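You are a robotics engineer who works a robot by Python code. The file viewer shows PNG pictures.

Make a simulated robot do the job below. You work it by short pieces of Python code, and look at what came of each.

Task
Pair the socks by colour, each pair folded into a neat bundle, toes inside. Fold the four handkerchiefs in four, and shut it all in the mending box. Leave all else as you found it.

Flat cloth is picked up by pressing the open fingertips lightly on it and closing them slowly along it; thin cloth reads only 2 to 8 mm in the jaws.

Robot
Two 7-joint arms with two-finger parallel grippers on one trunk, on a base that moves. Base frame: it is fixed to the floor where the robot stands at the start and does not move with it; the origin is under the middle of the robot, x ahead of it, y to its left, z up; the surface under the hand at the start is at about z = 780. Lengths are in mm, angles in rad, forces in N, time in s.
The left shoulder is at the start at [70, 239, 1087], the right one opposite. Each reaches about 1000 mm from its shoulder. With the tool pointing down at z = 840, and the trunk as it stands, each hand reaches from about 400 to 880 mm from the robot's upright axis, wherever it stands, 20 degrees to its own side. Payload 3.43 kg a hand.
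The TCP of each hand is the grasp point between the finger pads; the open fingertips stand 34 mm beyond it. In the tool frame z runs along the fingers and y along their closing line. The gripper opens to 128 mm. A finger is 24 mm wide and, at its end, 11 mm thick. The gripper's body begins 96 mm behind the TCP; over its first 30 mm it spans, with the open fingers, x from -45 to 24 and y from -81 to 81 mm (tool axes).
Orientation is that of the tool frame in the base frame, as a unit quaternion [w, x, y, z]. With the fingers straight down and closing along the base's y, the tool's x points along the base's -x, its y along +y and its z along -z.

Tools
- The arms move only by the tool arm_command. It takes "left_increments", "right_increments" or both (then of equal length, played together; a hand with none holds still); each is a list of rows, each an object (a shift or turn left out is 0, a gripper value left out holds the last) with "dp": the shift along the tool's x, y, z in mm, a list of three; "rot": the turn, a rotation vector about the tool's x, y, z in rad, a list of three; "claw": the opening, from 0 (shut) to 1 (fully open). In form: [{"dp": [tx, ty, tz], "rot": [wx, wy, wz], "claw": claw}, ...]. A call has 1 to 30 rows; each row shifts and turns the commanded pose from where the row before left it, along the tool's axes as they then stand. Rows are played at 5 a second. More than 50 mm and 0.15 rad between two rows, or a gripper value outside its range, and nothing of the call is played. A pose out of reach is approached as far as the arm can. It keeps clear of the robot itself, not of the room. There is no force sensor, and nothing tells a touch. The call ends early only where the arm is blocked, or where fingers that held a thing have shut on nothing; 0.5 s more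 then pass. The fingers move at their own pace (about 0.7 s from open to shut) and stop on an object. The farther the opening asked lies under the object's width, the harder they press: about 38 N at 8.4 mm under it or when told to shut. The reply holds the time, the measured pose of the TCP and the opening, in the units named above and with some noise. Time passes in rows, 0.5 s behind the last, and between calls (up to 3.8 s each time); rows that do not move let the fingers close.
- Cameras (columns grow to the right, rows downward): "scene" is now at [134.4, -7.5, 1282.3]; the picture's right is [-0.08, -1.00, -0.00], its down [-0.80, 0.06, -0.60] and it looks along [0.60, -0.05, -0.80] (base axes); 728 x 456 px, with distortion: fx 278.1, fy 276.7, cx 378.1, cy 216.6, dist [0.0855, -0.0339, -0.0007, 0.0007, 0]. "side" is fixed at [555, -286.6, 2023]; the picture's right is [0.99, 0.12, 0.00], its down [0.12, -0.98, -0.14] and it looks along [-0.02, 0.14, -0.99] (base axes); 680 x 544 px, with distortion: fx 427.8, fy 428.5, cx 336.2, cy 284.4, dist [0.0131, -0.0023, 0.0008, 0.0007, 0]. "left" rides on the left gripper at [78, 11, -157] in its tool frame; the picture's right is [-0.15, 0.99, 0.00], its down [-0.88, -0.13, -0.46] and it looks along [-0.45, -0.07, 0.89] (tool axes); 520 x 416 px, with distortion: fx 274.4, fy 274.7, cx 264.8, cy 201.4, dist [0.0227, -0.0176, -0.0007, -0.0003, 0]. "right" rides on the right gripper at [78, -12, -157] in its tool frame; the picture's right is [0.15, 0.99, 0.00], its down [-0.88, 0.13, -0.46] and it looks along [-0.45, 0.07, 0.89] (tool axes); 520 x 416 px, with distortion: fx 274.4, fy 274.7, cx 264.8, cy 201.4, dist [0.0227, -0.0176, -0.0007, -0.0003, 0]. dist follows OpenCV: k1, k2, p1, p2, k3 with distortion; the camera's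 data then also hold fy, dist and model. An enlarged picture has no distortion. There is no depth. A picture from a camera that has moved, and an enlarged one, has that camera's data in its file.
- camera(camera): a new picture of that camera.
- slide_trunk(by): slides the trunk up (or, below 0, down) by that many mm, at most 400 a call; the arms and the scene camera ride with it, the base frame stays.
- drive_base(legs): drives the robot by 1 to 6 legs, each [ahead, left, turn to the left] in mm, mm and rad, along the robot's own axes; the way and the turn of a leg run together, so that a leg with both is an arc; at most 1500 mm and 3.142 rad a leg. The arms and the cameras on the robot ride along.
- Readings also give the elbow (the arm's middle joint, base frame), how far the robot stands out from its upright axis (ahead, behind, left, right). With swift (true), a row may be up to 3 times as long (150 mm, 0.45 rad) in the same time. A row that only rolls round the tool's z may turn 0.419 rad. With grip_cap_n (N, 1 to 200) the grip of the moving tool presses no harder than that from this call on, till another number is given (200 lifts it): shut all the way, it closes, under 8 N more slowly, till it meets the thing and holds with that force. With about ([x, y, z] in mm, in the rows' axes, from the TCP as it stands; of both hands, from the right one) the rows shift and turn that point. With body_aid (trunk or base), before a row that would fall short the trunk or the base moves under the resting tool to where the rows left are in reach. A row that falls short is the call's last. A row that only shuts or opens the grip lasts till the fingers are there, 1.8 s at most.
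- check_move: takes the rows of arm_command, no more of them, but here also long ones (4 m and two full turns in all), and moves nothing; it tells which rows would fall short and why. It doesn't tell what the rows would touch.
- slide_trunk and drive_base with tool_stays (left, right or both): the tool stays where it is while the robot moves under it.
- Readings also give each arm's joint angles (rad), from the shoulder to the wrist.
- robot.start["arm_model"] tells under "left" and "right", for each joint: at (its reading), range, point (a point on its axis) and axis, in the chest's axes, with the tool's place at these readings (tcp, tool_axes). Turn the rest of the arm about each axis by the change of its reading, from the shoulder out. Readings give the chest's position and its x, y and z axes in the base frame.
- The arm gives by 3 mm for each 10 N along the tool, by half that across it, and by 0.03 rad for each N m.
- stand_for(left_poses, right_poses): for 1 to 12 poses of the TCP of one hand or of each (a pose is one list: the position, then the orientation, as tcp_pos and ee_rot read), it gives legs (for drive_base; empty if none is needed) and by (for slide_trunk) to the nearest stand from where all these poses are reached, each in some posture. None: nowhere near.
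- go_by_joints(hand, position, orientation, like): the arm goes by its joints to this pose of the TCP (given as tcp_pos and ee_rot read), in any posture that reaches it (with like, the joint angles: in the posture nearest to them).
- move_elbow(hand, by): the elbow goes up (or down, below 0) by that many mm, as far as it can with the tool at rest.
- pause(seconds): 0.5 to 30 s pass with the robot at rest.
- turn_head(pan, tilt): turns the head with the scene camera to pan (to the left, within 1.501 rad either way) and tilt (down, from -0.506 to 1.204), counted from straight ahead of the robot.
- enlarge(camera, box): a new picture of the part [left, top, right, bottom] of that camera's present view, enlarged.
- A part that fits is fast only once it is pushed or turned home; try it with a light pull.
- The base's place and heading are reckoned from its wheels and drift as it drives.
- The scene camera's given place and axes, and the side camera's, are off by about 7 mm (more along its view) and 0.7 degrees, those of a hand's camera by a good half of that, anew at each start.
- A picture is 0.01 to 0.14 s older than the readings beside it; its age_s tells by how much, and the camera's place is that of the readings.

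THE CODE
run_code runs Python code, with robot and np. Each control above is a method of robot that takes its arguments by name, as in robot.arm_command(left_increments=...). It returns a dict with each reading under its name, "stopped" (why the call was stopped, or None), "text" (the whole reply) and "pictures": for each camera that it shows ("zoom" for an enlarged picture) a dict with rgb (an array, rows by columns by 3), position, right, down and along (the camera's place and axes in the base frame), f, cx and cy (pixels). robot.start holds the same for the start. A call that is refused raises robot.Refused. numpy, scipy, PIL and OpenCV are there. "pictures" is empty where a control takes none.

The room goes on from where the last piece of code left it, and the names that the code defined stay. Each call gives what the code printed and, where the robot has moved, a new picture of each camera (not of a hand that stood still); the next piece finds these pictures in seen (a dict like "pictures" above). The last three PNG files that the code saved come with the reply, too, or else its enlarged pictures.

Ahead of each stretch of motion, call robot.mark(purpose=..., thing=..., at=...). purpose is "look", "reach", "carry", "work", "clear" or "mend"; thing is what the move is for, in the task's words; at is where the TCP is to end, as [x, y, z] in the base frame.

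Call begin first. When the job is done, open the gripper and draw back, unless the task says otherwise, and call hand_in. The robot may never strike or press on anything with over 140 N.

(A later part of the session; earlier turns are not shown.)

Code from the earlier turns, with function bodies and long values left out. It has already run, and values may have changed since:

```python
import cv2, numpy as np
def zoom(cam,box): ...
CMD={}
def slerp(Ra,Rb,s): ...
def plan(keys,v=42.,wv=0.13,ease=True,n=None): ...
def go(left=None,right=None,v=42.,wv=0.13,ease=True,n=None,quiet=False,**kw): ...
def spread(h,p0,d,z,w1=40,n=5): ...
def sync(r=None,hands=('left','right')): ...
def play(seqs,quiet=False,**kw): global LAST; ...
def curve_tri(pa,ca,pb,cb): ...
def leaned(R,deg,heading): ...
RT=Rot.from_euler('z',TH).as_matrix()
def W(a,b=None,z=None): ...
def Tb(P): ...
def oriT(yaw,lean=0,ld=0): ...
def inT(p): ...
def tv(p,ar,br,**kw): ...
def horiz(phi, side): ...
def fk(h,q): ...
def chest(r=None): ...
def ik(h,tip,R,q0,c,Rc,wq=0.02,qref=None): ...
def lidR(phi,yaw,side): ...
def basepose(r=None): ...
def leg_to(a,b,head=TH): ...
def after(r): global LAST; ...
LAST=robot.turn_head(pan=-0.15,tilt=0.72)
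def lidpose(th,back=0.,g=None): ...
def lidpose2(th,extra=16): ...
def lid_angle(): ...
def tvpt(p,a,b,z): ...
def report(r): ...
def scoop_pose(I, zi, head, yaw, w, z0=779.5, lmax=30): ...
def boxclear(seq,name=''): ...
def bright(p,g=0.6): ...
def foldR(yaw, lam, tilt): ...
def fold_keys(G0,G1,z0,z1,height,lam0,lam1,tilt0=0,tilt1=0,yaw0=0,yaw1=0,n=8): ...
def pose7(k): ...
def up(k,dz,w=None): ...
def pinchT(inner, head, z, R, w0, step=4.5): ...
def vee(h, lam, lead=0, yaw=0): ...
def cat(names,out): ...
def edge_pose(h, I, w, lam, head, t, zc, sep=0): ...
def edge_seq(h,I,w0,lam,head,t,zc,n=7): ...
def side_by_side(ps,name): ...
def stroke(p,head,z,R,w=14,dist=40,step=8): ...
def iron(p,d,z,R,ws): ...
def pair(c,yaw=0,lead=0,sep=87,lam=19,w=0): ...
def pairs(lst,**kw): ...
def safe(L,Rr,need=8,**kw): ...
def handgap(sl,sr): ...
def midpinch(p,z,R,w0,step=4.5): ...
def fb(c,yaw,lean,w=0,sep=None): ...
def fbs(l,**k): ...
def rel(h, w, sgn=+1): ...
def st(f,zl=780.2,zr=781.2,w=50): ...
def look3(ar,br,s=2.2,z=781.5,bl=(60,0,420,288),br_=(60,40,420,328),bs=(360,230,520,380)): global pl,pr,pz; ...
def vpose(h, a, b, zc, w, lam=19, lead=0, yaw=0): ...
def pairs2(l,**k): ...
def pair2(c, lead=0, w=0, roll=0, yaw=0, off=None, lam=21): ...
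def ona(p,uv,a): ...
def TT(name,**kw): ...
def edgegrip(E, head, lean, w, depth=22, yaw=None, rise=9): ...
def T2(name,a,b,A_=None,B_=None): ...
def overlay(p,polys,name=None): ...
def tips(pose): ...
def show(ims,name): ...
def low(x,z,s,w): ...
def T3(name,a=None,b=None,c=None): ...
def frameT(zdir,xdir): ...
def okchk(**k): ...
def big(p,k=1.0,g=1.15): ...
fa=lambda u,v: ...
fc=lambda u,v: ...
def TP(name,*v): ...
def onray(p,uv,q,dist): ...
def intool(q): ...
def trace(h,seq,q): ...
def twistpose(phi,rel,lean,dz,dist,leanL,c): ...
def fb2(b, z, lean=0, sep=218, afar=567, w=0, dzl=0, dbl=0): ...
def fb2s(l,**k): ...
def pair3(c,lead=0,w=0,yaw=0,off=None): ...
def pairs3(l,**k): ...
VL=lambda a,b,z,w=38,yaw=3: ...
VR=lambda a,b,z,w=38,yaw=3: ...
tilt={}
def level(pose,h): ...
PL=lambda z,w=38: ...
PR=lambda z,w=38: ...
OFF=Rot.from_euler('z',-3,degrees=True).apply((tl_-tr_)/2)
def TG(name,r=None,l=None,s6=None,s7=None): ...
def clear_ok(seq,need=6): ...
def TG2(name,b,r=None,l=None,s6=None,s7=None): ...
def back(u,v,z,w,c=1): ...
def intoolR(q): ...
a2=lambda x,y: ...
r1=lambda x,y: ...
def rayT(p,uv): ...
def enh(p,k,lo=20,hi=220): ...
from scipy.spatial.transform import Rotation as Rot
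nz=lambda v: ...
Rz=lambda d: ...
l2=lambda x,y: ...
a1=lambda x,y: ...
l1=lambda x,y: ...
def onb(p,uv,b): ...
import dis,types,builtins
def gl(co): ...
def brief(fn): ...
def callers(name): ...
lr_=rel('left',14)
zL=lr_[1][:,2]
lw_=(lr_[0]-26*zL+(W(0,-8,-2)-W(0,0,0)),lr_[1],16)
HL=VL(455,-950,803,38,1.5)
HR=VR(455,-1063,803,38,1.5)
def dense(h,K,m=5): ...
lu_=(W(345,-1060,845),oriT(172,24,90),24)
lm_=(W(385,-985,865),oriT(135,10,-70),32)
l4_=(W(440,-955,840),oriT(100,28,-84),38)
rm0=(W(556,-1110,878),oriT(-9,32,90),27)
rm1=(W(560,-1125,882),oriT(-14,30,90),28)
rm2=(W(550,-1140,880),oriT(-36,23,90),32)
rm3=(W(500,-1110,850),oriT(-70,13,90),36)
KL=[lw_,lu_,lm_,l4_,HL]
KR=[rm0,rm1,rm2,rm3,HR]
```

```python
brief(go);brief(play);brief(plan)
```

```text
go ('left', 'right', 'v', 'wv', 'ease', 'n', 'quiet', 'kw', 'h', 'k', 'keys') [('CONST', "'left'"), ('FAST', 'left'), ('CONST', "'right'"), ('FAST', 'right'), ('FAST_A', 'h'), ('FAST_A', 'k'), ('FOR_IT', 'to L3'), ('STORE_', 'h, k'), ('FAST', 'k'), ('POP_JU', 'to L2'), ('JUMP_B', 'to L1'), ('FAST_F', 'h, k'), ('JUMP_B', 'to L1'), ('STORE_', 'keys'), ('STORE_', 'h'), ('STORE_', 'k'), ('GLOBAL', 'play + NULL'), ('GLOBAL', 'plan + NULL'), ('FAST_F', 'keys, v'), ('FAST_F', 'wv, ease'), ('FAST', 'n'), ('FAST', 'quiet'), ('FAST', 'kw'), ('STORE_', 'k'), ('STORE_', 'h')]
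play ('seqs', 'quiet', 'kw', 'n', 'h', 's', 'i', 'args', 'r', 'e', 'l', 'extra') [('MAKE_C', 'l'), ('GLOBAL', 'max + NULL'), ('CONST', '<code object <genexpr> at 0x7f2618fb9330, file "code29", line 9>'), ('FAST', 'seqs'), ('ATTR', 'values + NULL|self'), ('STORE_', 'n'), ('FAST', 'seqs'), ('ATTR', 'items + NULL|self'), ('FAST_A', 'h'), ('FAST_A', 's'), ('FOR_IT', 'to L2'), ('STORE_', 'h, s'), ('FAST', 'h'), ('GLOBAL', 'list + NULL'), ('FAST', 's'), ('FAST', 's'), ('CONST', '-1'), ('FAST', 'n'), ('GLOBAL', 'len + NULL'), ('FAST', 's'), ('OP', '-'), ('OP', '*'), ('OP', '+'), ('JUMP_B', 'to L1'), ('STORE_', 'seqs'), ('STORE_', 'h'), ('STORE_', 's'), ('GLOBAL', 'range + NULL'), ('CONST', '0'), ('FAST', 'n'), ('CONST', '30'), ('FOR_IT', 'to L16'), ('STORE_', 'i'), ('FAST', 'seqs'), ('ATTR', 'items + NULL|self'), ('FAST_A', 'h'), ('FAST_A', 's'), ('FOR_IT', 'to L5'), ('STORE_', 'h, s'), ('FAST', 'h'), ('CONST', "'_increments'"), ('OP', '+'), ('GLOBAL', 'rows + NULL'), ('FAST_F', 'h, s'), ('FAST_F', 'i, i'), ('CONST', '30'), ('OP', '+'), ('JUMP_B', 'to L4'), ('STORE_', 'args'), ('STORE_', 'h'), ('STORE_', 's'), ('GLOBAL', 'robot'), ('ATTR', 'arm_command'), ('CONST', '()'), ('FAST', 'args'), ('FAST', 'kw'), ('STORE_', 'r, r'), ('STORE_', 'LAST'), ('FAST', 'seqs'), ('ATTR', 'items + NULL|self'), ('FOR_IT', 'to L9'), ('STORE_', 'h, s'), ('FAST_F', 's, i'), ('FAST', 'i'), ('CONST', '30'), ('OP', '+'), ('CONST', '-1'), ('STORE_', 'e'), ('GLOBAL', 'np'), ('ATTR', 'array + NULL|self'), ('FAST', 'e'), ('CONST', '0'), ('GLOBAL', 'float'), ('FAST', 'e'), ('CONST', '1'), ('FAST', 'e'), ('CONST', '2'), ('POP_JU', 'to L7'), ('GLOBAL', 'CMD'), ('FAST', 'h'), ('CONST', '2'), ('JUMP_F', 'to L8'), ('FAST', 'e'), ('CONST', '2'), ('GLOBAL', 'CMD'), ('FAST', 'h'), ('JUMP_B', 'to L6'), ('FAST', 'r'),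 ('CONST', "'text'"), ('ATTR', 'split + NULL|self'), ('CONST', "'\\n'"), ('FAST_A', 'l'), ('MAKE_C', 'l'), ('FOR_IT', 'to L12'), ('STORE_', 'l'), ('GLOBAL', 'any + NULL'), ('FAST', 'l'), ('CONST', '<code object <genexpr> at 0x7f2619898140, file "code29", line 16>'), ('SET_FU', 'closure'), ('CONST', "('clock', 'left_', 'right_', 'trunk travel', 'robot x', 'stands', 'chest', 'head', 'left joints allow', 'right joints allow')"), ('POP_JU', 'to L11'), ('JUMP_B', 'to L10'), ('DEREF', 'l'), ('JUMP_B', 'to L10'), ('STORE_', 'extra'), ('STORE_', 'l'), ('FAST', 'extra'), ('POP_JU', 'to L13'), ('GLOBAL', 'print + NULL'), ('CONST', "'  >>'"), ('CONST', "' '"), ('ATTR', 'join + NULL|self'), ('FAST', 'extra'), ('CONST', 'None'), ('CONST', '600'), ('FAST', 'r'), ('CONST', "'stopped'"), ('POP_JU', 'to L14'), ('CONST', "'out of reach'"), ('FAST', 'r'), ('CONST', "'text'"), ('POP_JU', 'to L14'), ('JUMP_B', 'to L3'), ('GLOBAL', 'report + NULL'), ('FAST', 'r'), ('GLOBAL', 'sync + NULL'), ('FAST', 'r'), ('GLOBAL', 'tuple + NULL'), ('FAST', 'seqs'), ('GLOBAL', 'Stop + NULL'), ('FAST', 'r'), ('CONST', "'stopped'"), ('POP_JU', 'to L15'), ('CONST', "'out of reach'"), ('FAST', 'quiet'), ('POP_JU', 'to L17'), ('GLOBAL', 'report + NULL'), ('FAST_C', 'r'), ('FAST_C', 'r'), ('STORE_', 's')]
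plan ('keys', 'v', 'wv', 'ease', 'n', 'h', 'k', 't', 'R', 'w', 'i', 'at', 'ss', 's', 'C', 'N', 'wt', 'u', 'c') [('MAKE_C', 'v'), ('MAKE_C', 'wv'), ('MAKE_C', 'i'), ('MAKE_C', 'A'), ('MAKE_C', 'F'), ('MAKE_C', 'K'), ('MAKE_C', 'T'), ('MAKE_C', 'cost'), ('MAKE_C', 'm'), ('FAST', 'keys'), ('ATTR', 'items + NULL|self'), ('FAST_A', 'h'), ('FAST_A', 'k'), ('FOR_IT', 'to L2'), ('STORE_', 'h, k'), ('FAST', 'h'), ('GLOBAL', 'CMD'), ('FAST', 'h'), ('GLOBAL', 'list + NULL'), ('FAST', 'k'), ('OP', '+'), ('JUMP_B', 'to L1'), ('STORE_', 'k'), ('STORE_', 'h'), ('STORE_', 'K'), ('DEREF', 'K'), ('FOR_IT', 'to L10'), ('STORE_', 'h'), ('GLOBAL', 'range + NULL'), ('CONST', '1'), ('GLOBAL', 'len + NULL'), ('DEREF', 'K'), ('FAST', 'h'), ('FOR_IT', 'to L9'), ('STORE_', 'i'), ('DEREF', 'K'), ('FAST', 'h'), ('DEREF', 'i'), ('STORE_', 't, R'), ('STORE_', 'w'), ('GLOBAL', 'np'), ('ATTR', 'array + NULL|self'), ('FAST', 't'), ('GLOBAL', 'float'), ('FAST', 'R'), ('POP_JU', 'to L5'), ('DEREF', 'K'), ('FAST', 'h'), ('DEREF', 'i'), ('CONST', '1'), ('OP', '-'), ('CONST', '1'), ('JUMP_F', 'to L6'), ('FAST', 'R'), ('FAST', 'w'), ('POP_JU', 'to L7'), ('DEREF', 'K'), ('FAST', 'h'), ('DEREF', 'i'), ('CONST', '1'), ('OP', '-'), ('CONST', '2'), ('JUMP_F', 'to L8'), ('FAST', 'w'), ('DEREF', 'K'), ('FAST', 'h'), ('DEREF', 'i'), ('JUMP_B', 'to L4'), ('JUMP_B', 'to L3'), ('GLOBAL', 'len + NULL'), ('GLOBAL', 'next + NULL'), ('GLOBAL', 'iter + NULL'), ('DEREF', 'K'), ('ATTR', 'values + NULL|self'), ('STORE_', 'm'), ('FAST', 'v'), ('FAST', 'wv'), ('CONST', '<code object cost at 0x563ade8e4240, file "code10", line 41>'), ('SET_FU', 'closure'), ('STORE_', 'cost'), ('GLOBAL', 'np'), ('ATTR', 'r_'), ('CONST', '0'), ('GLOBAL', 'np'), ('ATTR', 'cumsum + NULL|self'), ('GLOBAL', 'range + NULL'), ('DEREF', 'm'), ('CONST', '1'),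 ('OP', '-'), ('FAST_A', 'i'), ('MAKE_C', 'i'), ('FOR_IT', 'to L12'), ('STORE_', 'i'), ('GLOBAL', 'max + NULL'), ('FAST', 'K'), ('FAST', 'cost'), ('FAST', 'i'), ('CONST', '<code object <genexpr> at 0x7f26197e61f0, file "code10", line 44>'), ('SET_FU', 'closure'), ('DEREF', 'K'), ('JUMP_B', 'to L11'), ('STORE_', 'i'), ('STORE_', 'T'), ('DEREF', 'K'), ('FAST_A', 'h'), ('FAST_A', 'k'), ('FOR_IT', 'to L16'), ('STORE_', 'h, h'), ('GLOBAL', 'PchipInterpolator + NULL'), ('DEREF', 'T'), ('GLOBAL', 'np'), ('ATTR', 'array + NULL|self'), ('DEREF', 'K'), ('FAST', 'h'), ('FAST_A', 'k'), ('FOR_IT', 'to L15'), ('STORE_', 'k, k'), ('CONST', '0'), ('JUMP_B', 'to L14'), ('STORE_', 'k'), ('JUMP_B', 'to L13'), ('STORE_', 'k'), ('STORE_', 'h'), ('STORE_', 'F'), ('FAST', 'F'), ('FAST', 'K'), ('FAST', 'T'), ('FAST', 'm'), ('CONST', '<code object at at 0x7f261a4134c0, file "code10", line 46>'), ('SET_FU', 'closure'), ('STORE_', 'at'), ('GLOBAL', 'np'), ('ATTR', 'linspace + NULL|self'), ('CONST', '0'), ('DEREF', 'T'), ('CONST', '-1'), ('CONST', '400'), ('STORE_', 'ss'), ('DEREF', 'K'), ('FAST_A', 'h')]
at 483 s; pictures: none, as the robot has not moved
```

```python
robot.mark(purpose='clear',thing='grey handkerchief',at=list(map(float,lw_[0])))
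go(left=[lr_],n=2)
robot.mark(purpose='reach',thing='grey handkerchief',at=list(map(float,HL[0])))
go(left=KL,right=KR,n=22)
print(LAST['left_joint angles'],LAST['right_joint angles'])
look3((300,620),(-1110,-900),s=2.4,bs=(330,270,450,420))
```

```text
t=484.4 | l T[  339.8 -1038.2   794.5] err [0.8 1.2 1.3] 0.4deg w=13.7 | r T[  553.1 -1104.2   876.1] err [-1.9  0.8  1.1] 0.5deg w=25.5 
t=490.2 | l T[ 455.4 -958.7  811.3] err [0.2 1.4 1.8] 0.6deg w=37.7 | r T[  452.7 -1050.3   805.9] err [-2.   0.8  1.4] 0.4deg w=37.5 
[1.408, 0.538, -2.129, 2.004, -2.135, 0.503, 0.178] [1.157, 0.595, -1.684, 2.03, 1.117, -1.302, 3.014]
at 490 s; pictures: scene, right, left, side, v.png
```

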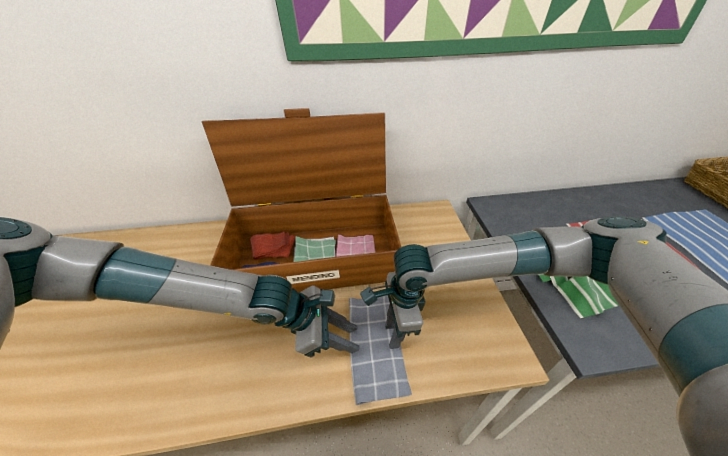

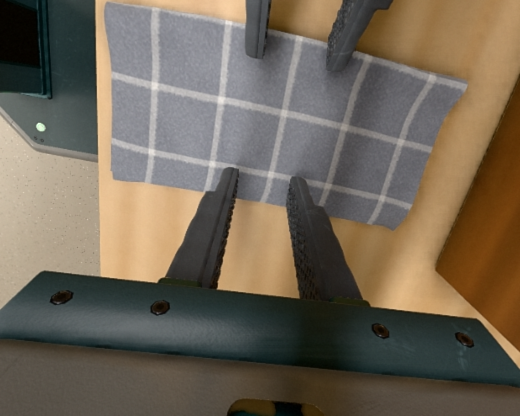

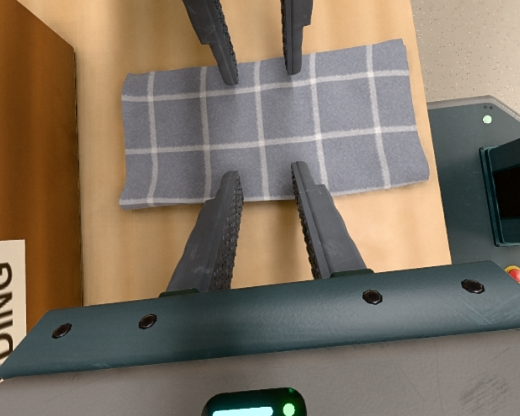

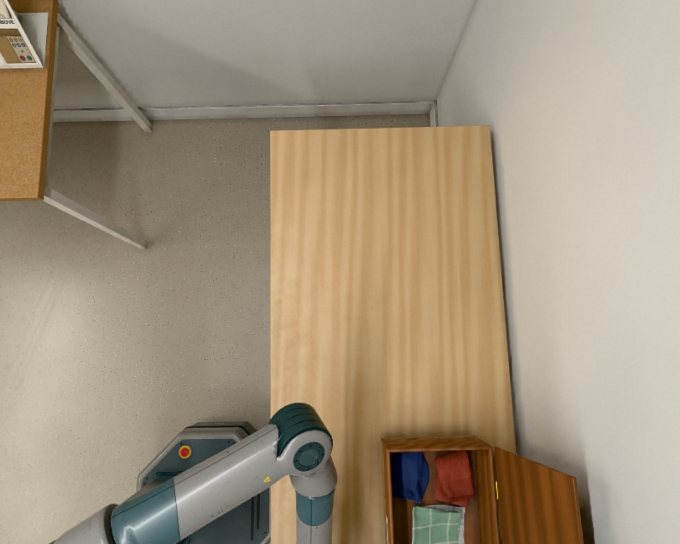

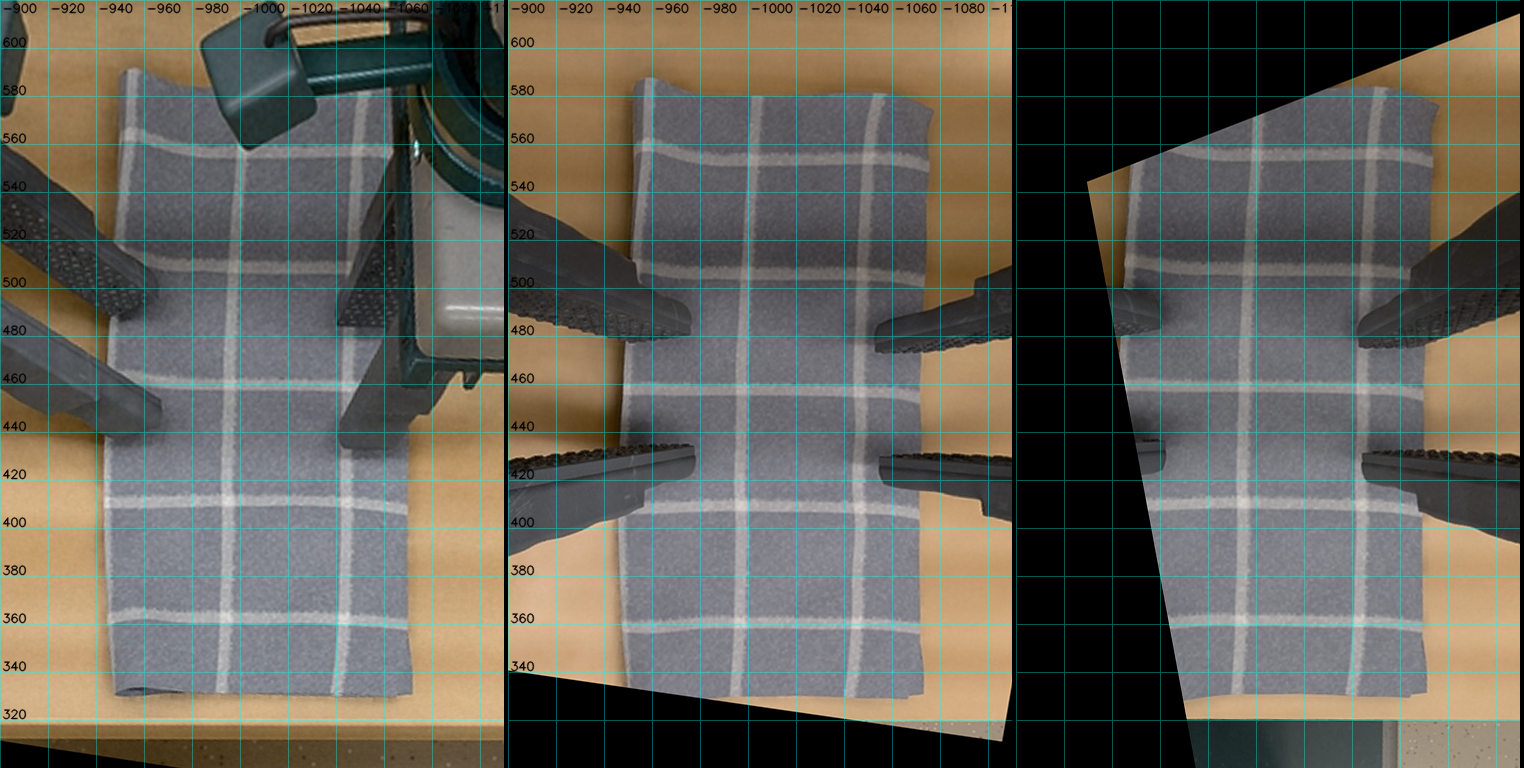

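```python
print(tilt('left'),tilt('right'))
pL=level(VL(456,-953.5,776.3,38,0.5),'left');pR=level(VR(458,-1063.5,777.6,38,1.5),'right')
mL=(pL[0]+np.array([0,0,9.]),pL[1],38);mR=(pR[0]+np.array([0,0,9.]),pR[1],38)
if okchk(left=[mL,pL],right=[mR,pR]):
    robot.mark(purpose='reach',thing='grey handkerchief',at=list(map(float,pL[0])))
    go(left=[mL,pL],right=[mR,pR],n=6)
    print(tilt('left'),tilt('right'),LAST['right_joint angles'])
    L1=zoom('left',[170,30,370,230]);R1=zoom('right',[170,30,370,230])
    show([big(L1,1.7,1.3),big(R1,1.7,1.3)],'b.png')
```

```text
Traceback (most recent call last):
  File "code242", line 2, in <module>
    print(tilt('left'),tilt('right'))
          ~~~~^^^^^^^^
TypeError: 'dict' object is not callable
at 490 s; pictures: none, as the robot has not moved
```

```python
def ytilt(h):
    q=LAST[h+'_ee_rot'];Rm=Rot.from_quat([q[1],q[2],q[3],q[0]]).as_matrix()
    return np.degrees(np.arcsin(Rm[2,1]))
print(tilt, ytilt('left'),ytilt('right'))
tilt={h:-ytilt(h) for h in ('left','right')}
pL=level(VL(456,-953.5,776.3,38,0.5),'left');pR=level(VR(458,-1063.5,777.6,38,1.5),'right')
print(np.degrees(pL[1][2,1]),np.degrees(pR[1][2,1]))
mL=(pL[0]+np.array([0,0,9.]),pL[1],38);mR=(pR[0]+np.array([0,0,9.]),pR[1],38)
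if okchk(left=[mL,pL],right=[mR,pR]):
    robot.mark(purpose='reach',thing='grey handkerchief',at=list(map(float,pL[0])))
    go(left=[mL,pL],right=[mR,pR],n=6)
    print(ytilt('left'),ytilt('right'),LAST['right_joint angles'])
    L1=zoom('left',[170,30,370,230]);R1=zoom('right',[170,30,370,230])
    show([big(L1,1.7,1.3),big(R1,1.7,1.3)],'b.png')
```

```text
{'left': np.float64(-0.43791056318891897), 'right': np.float64(-0.04442945129416123)} -0.4671660541618298 -0.02360383189755794
-0.3270144624539479 -0.016522682099283485
every row is in reach
t=491.7 | l T[ 456.6 -962.7  788.1] err [0.5 0.9 5.3] 0.2deg w=37.7 | r T[  455.8 -1050.3   783.7] err [-1.9  1.3  4.6] 0.4deg w=37.5 
-0.5225344601805905 0.13750010281480565 [1.122, 0.586, -1.691, 1.981, 1.087, -1.276, 2.988]
at 492 s; pictures: scene, right, left, side, b.png
```

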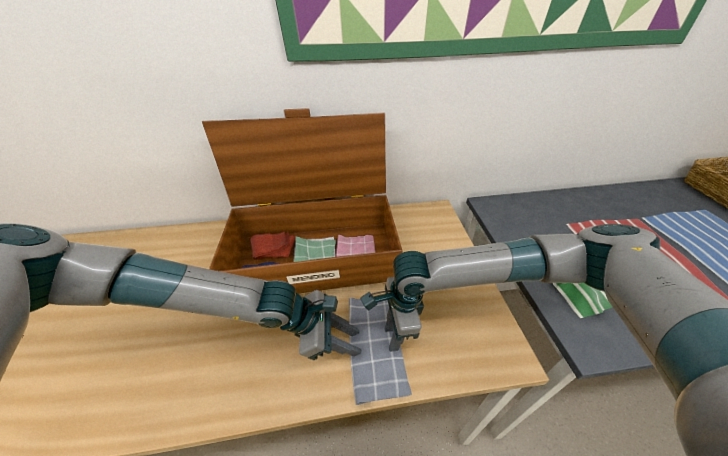

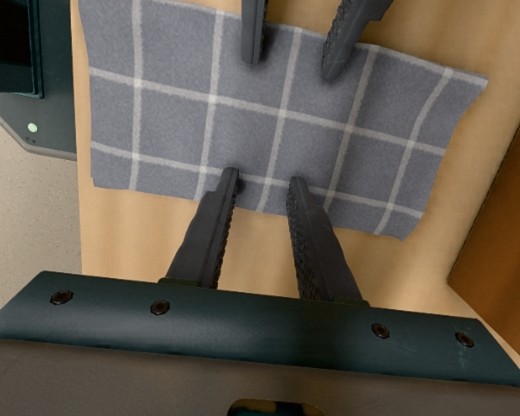

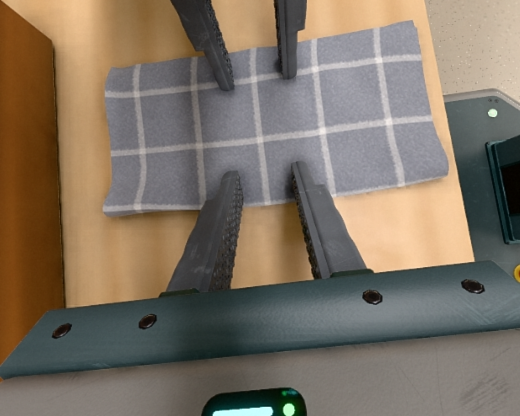

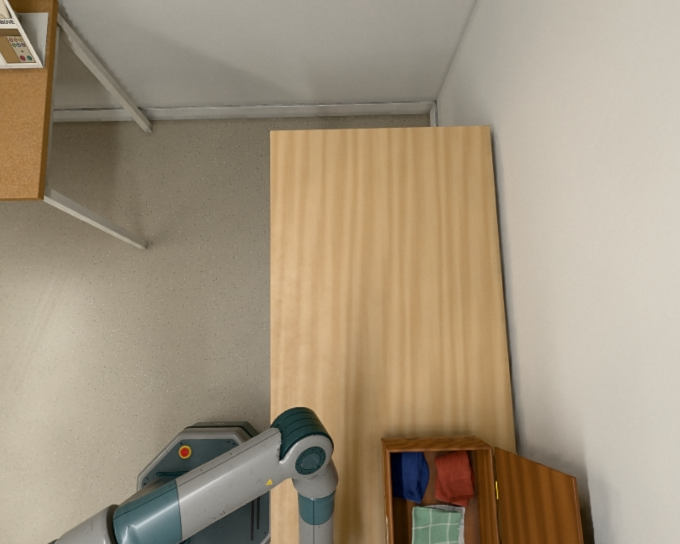

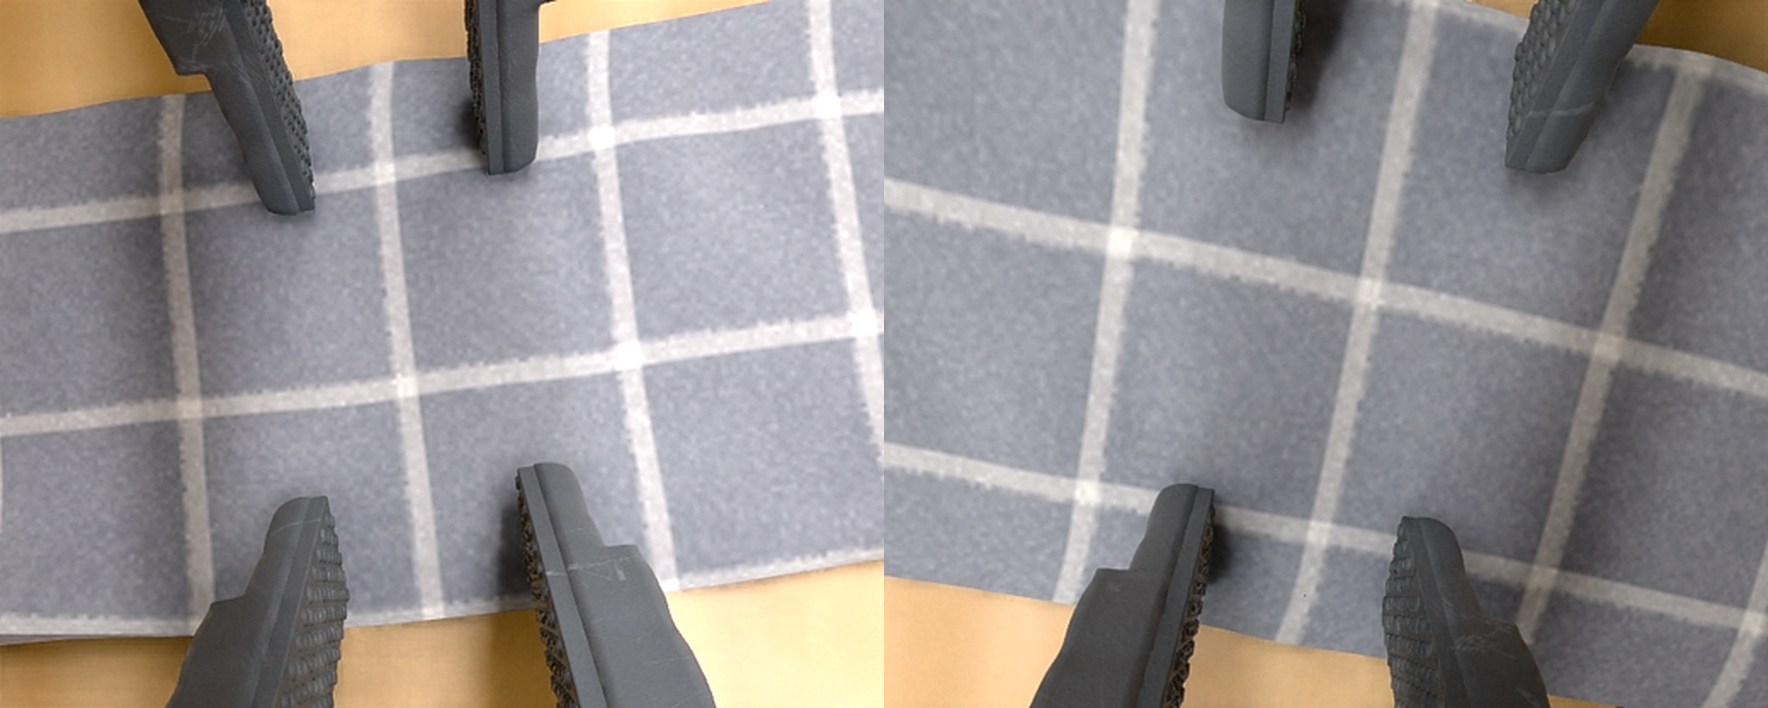

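```python
tilt={'left':-0.467,'right':-0.02}
pL=level(VL(456,-953.5,776.3,38,0.5),'left');print(np.degrees(pL[1][2,1]))
robot.mark(purpose='work',thing='grey handkerchief',at=list(map(float,pL[0])))
ws=[38,34,30,26,22]
play({'left':[(pL[0],pL[1],w) for w in ws],'right':[(pR[0],pR[1],w) for w in ws]})
print(ytilt('left'),ytilt('right'))
L1=zoom('left',[90,0,460,240]);R1=zoom('right',[70,0,500,260])
show([big(L1,1.7,1.3),big(R1,1.7,1.3)],'b.png')
look3((300,620),(-1110,-900),s=2.4,bs=(330,270,450,420))
```

```text
0.32689822643323535
t=493.0 | l T[ 456.7 -962.8  787.9] err [0.6 0.7 5.1] 0.4deg w=21.3 | r T[  455.7 -1050.    783.6] err [-2.   1.6  4.6] 0.4deg w=21.6 
3.1805546814635168e-15 0.04973309099405517
at 493 s; pictures: scene, right, left, side, v.png
```

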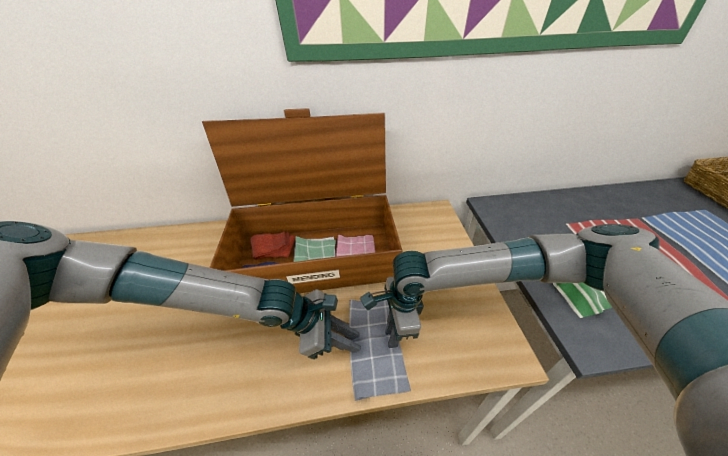

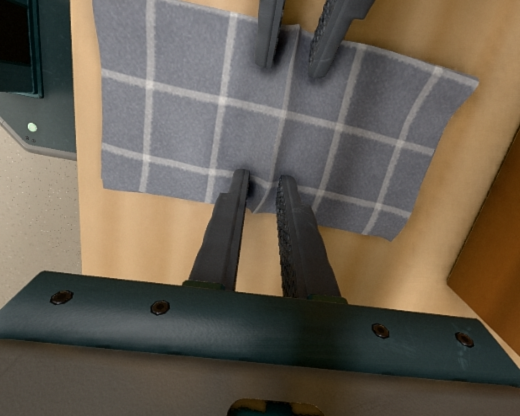

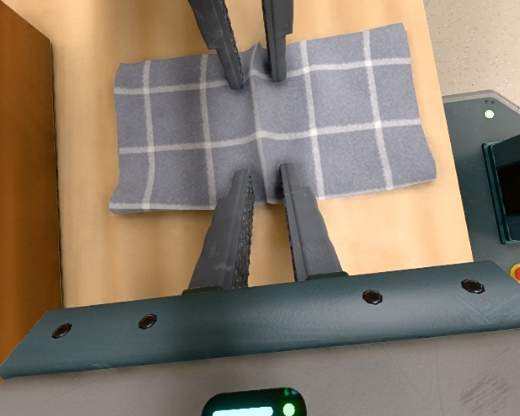

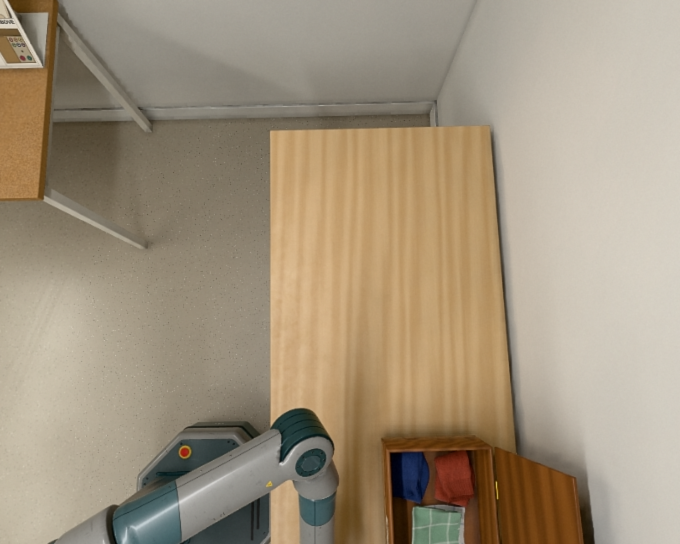

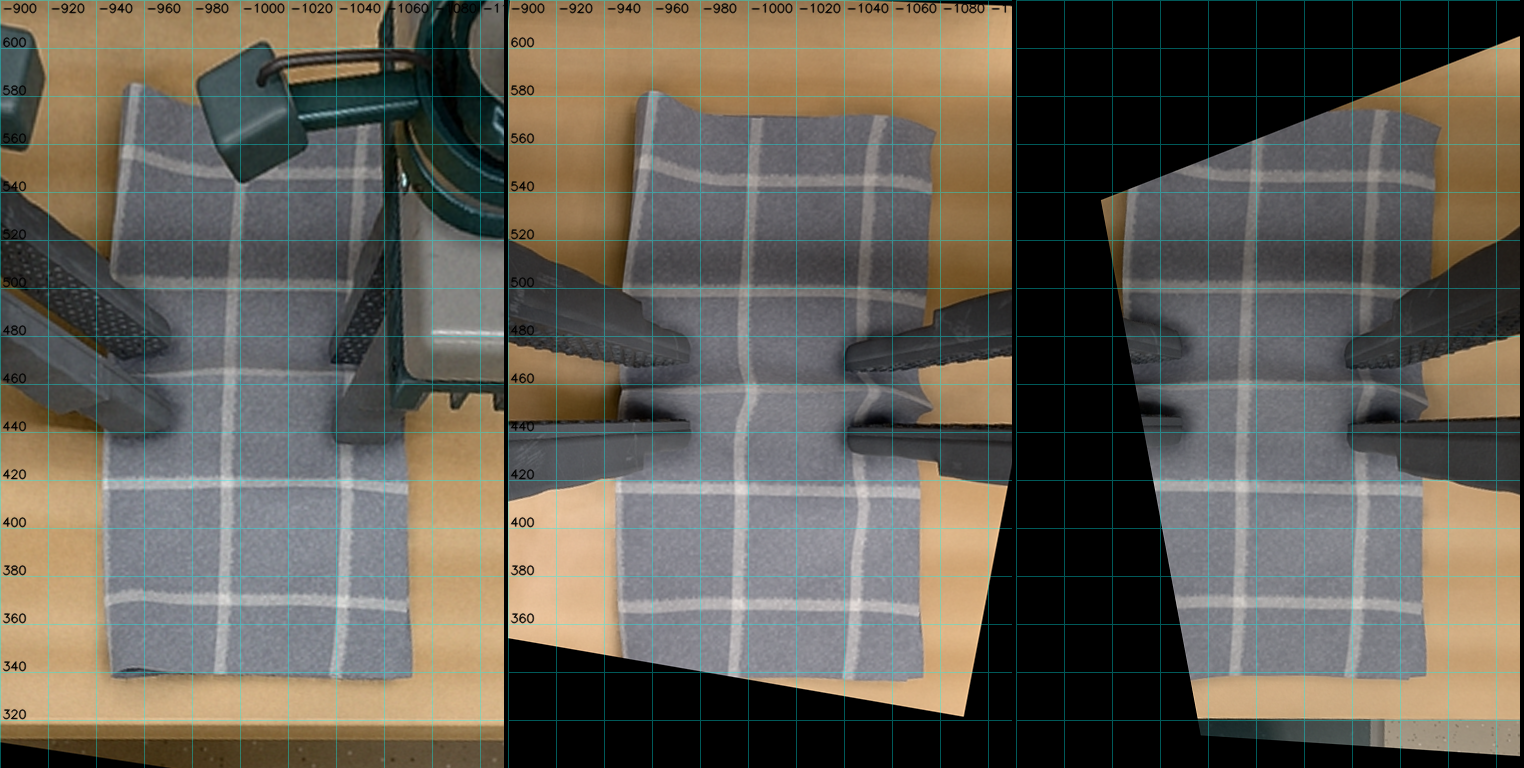

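```python
ws=[18,14,10,5,0,0]
play({'left':[(pL[0],pL[1],w) for w in ws],'right':[(pR[0],pR[1],w) for w in ws]})
wl,wr=LAST['left_grip_width'],LAST['right_grip_width']
tL,tR=Tb(CMD['left'][0]),Tb(CMD['right'][0]);OFFold=OFF;OFF=(tL-tR)/2;c0=(tL+tR)/2;print(OFFold,OFF,c0)
if min(wl,wr)>2.5:
    KL,KR=pairs3([((c0[0],c0[1],830),0,0,1),((c0[0]+6,c0[1]+1,935),0,0,0.5)])
    if okchk(left=KL,right=KR):
        robot.mark(purpose='work',thing='grey handkerchief',at=list(map(float,KL[-1][0])))
        go(left=KL,right=KR,n=10)
        A1=zoom('scene',[320,265,450,375]);L1=zoom('left',[170,30,370,230]);R1=zoom('right',[170,30,370,230])
        show([big(A1,1.5)],'a.png');show([big(L1,1.5,1.3),big(R1,1.5,1.3)],'b.png')
```

```text
t=495.5 | l T[ 456.6 -962.9  788. ] err [0.5 0.6 5.1] 0.5deg w=2.0 | r T[  455.7 -1049.9   783.8] err [-2.   1.7  4.7] 0.3deg w=2.2 
[-2.6 45.3  2.3] [-0.8 44.   1.9] [  456.9 -1007.6   780.9]
at 496 s; pictures: scene, right, left, side
```

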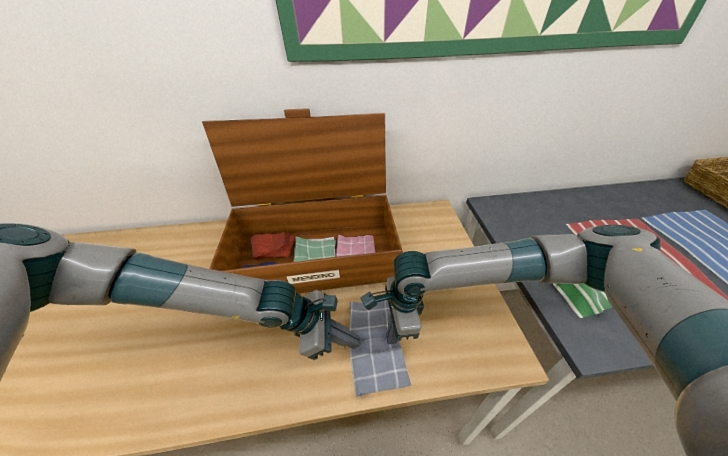

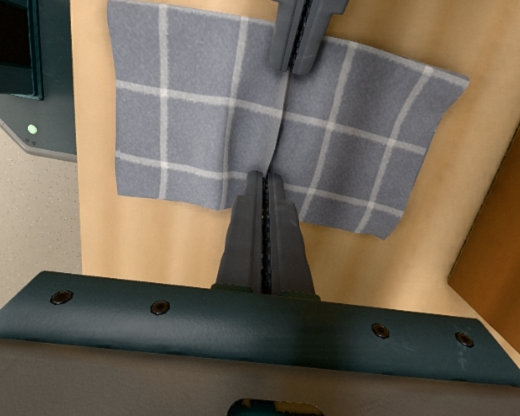

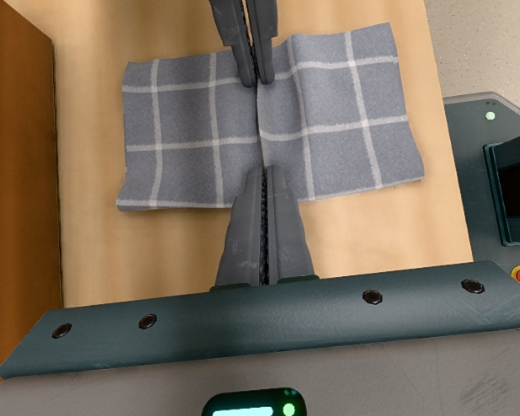

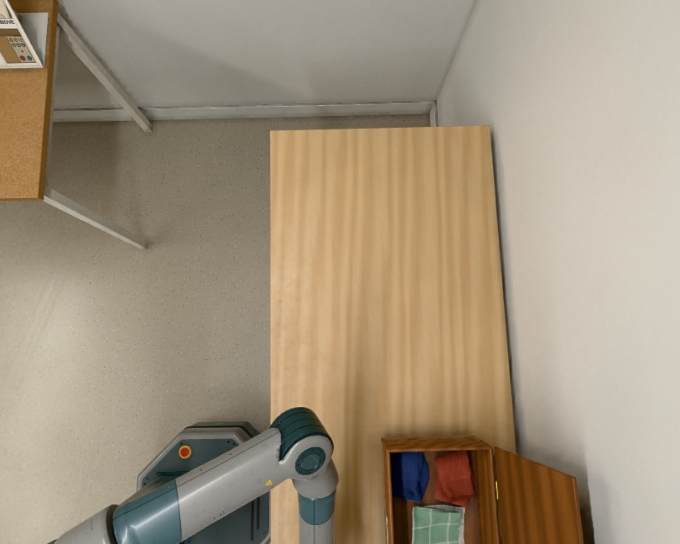

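```python
L1=zoom('left',[200,10,340,120]);R1=zoom('right',[215,10,375,140]);A1=zoom('scene',[340,315,420,385])
show([big(L1,1.7,1.3),big(R1,1.7,1.3)],'b.png');show([big(A1,1.6)],'a.png')
look3((300,620),(-1110,-900),s=2.4,bs=(330,270,450,420))
```

```text
at 496 s; pictures: v.png
```

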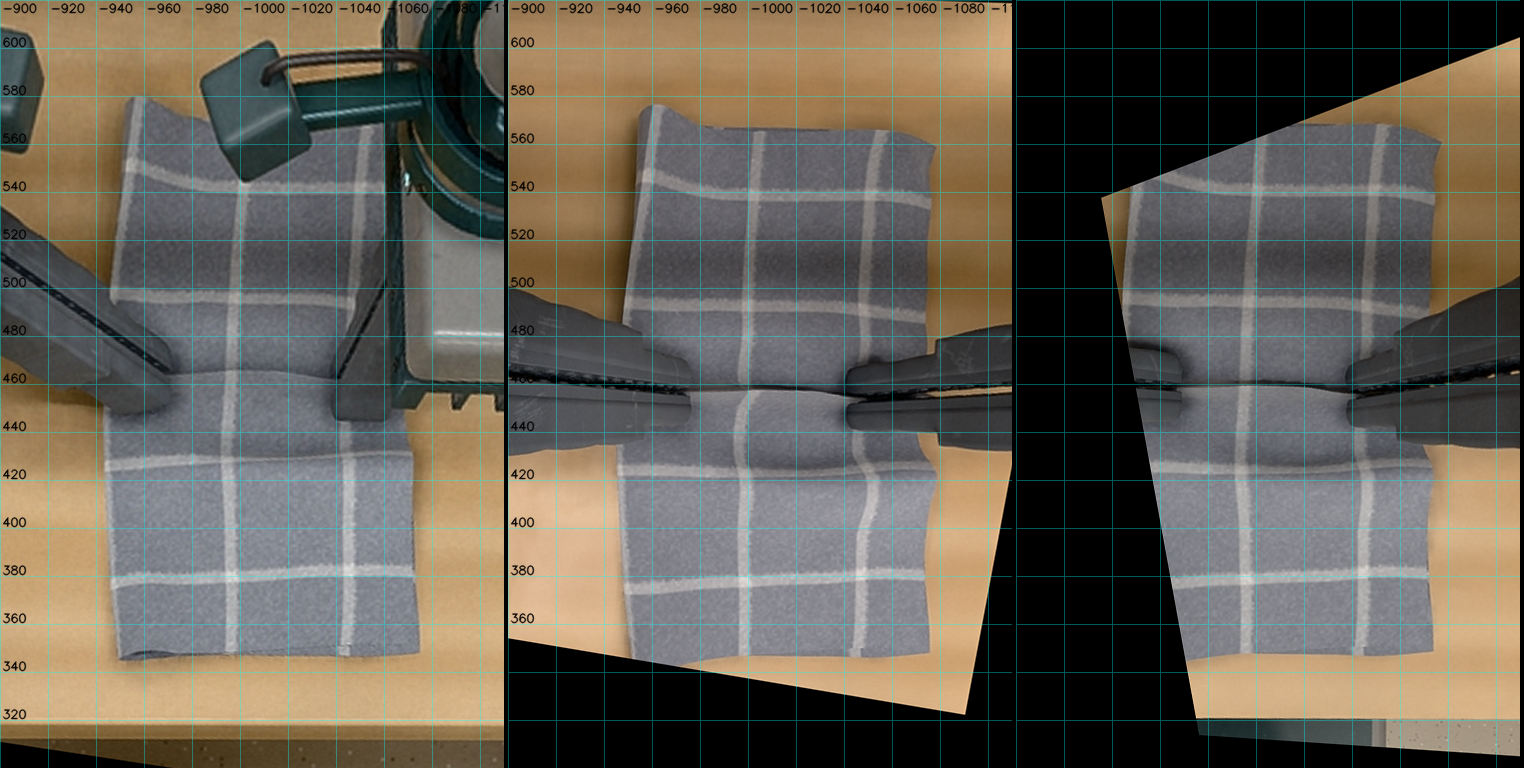

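```python
show([big(L1,1.7,1.3),big(R1,1.7,1.3)],'b2.png');show([big(A1,1.6)],'a2.png')
```

```text
at 496 s; pictures: b2.png, a2.png
```

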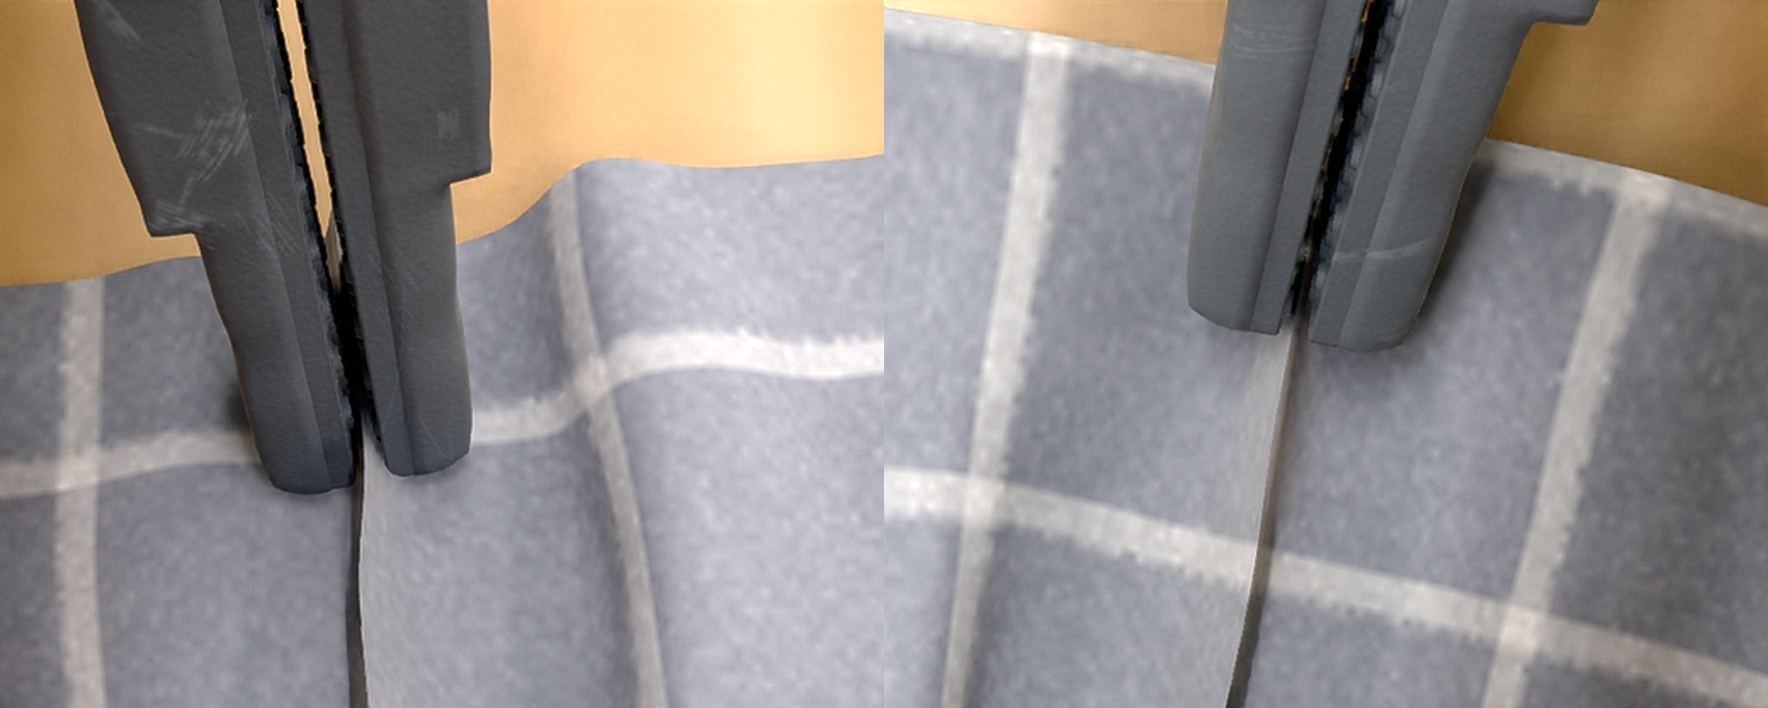

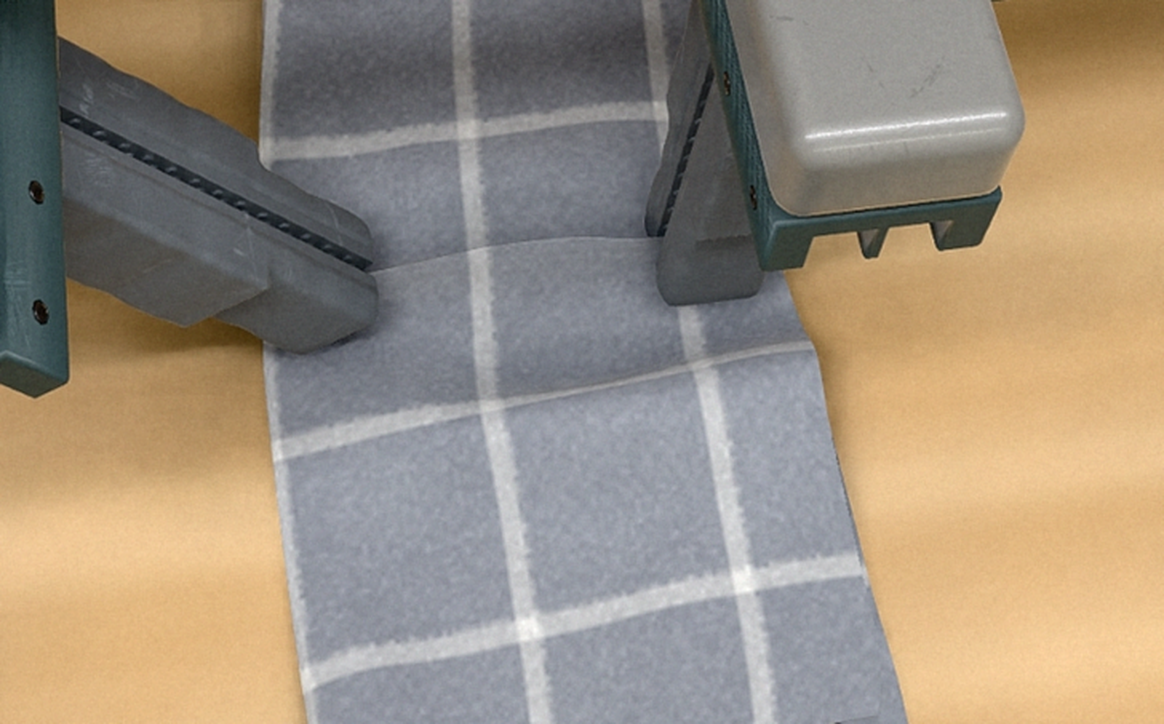

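```python
KL,KR=pairs3([((c0[0],c0[1],830),0,0,1),((c0[0]+6,c0[1]+1,935),0,0,0.5)])
if okchk(left=KL,right=KR):
    robot.mark(purpose='work',thing='grey handkerchief',at=list(map(float,KL[-1][0])))
    go(left=KL,right=KR,n=11)
    A1=zoom('scene',[320,265,450,375]);L1=zoom('left',[170,30,370,230]);R1=zoom('right',[170,30,370,230])
    show([big(A1,1.5)],'a.png');show([big(L1,1.5,1.3),big(R1,1.5,1.3)],'b.png')
```

```text
every row is in reach
t=498.2 | l T[ 461.7 -961.5  938.9] err [-0.  1.  2.] 0.4deg w=2.0 | r T[  461.9 -1050.1   934.3] err [-2.2  0.4  1.2] 0.4deg w=2.2
at 498 s; pictures: scene, right, left, side, a.png, b.png
```

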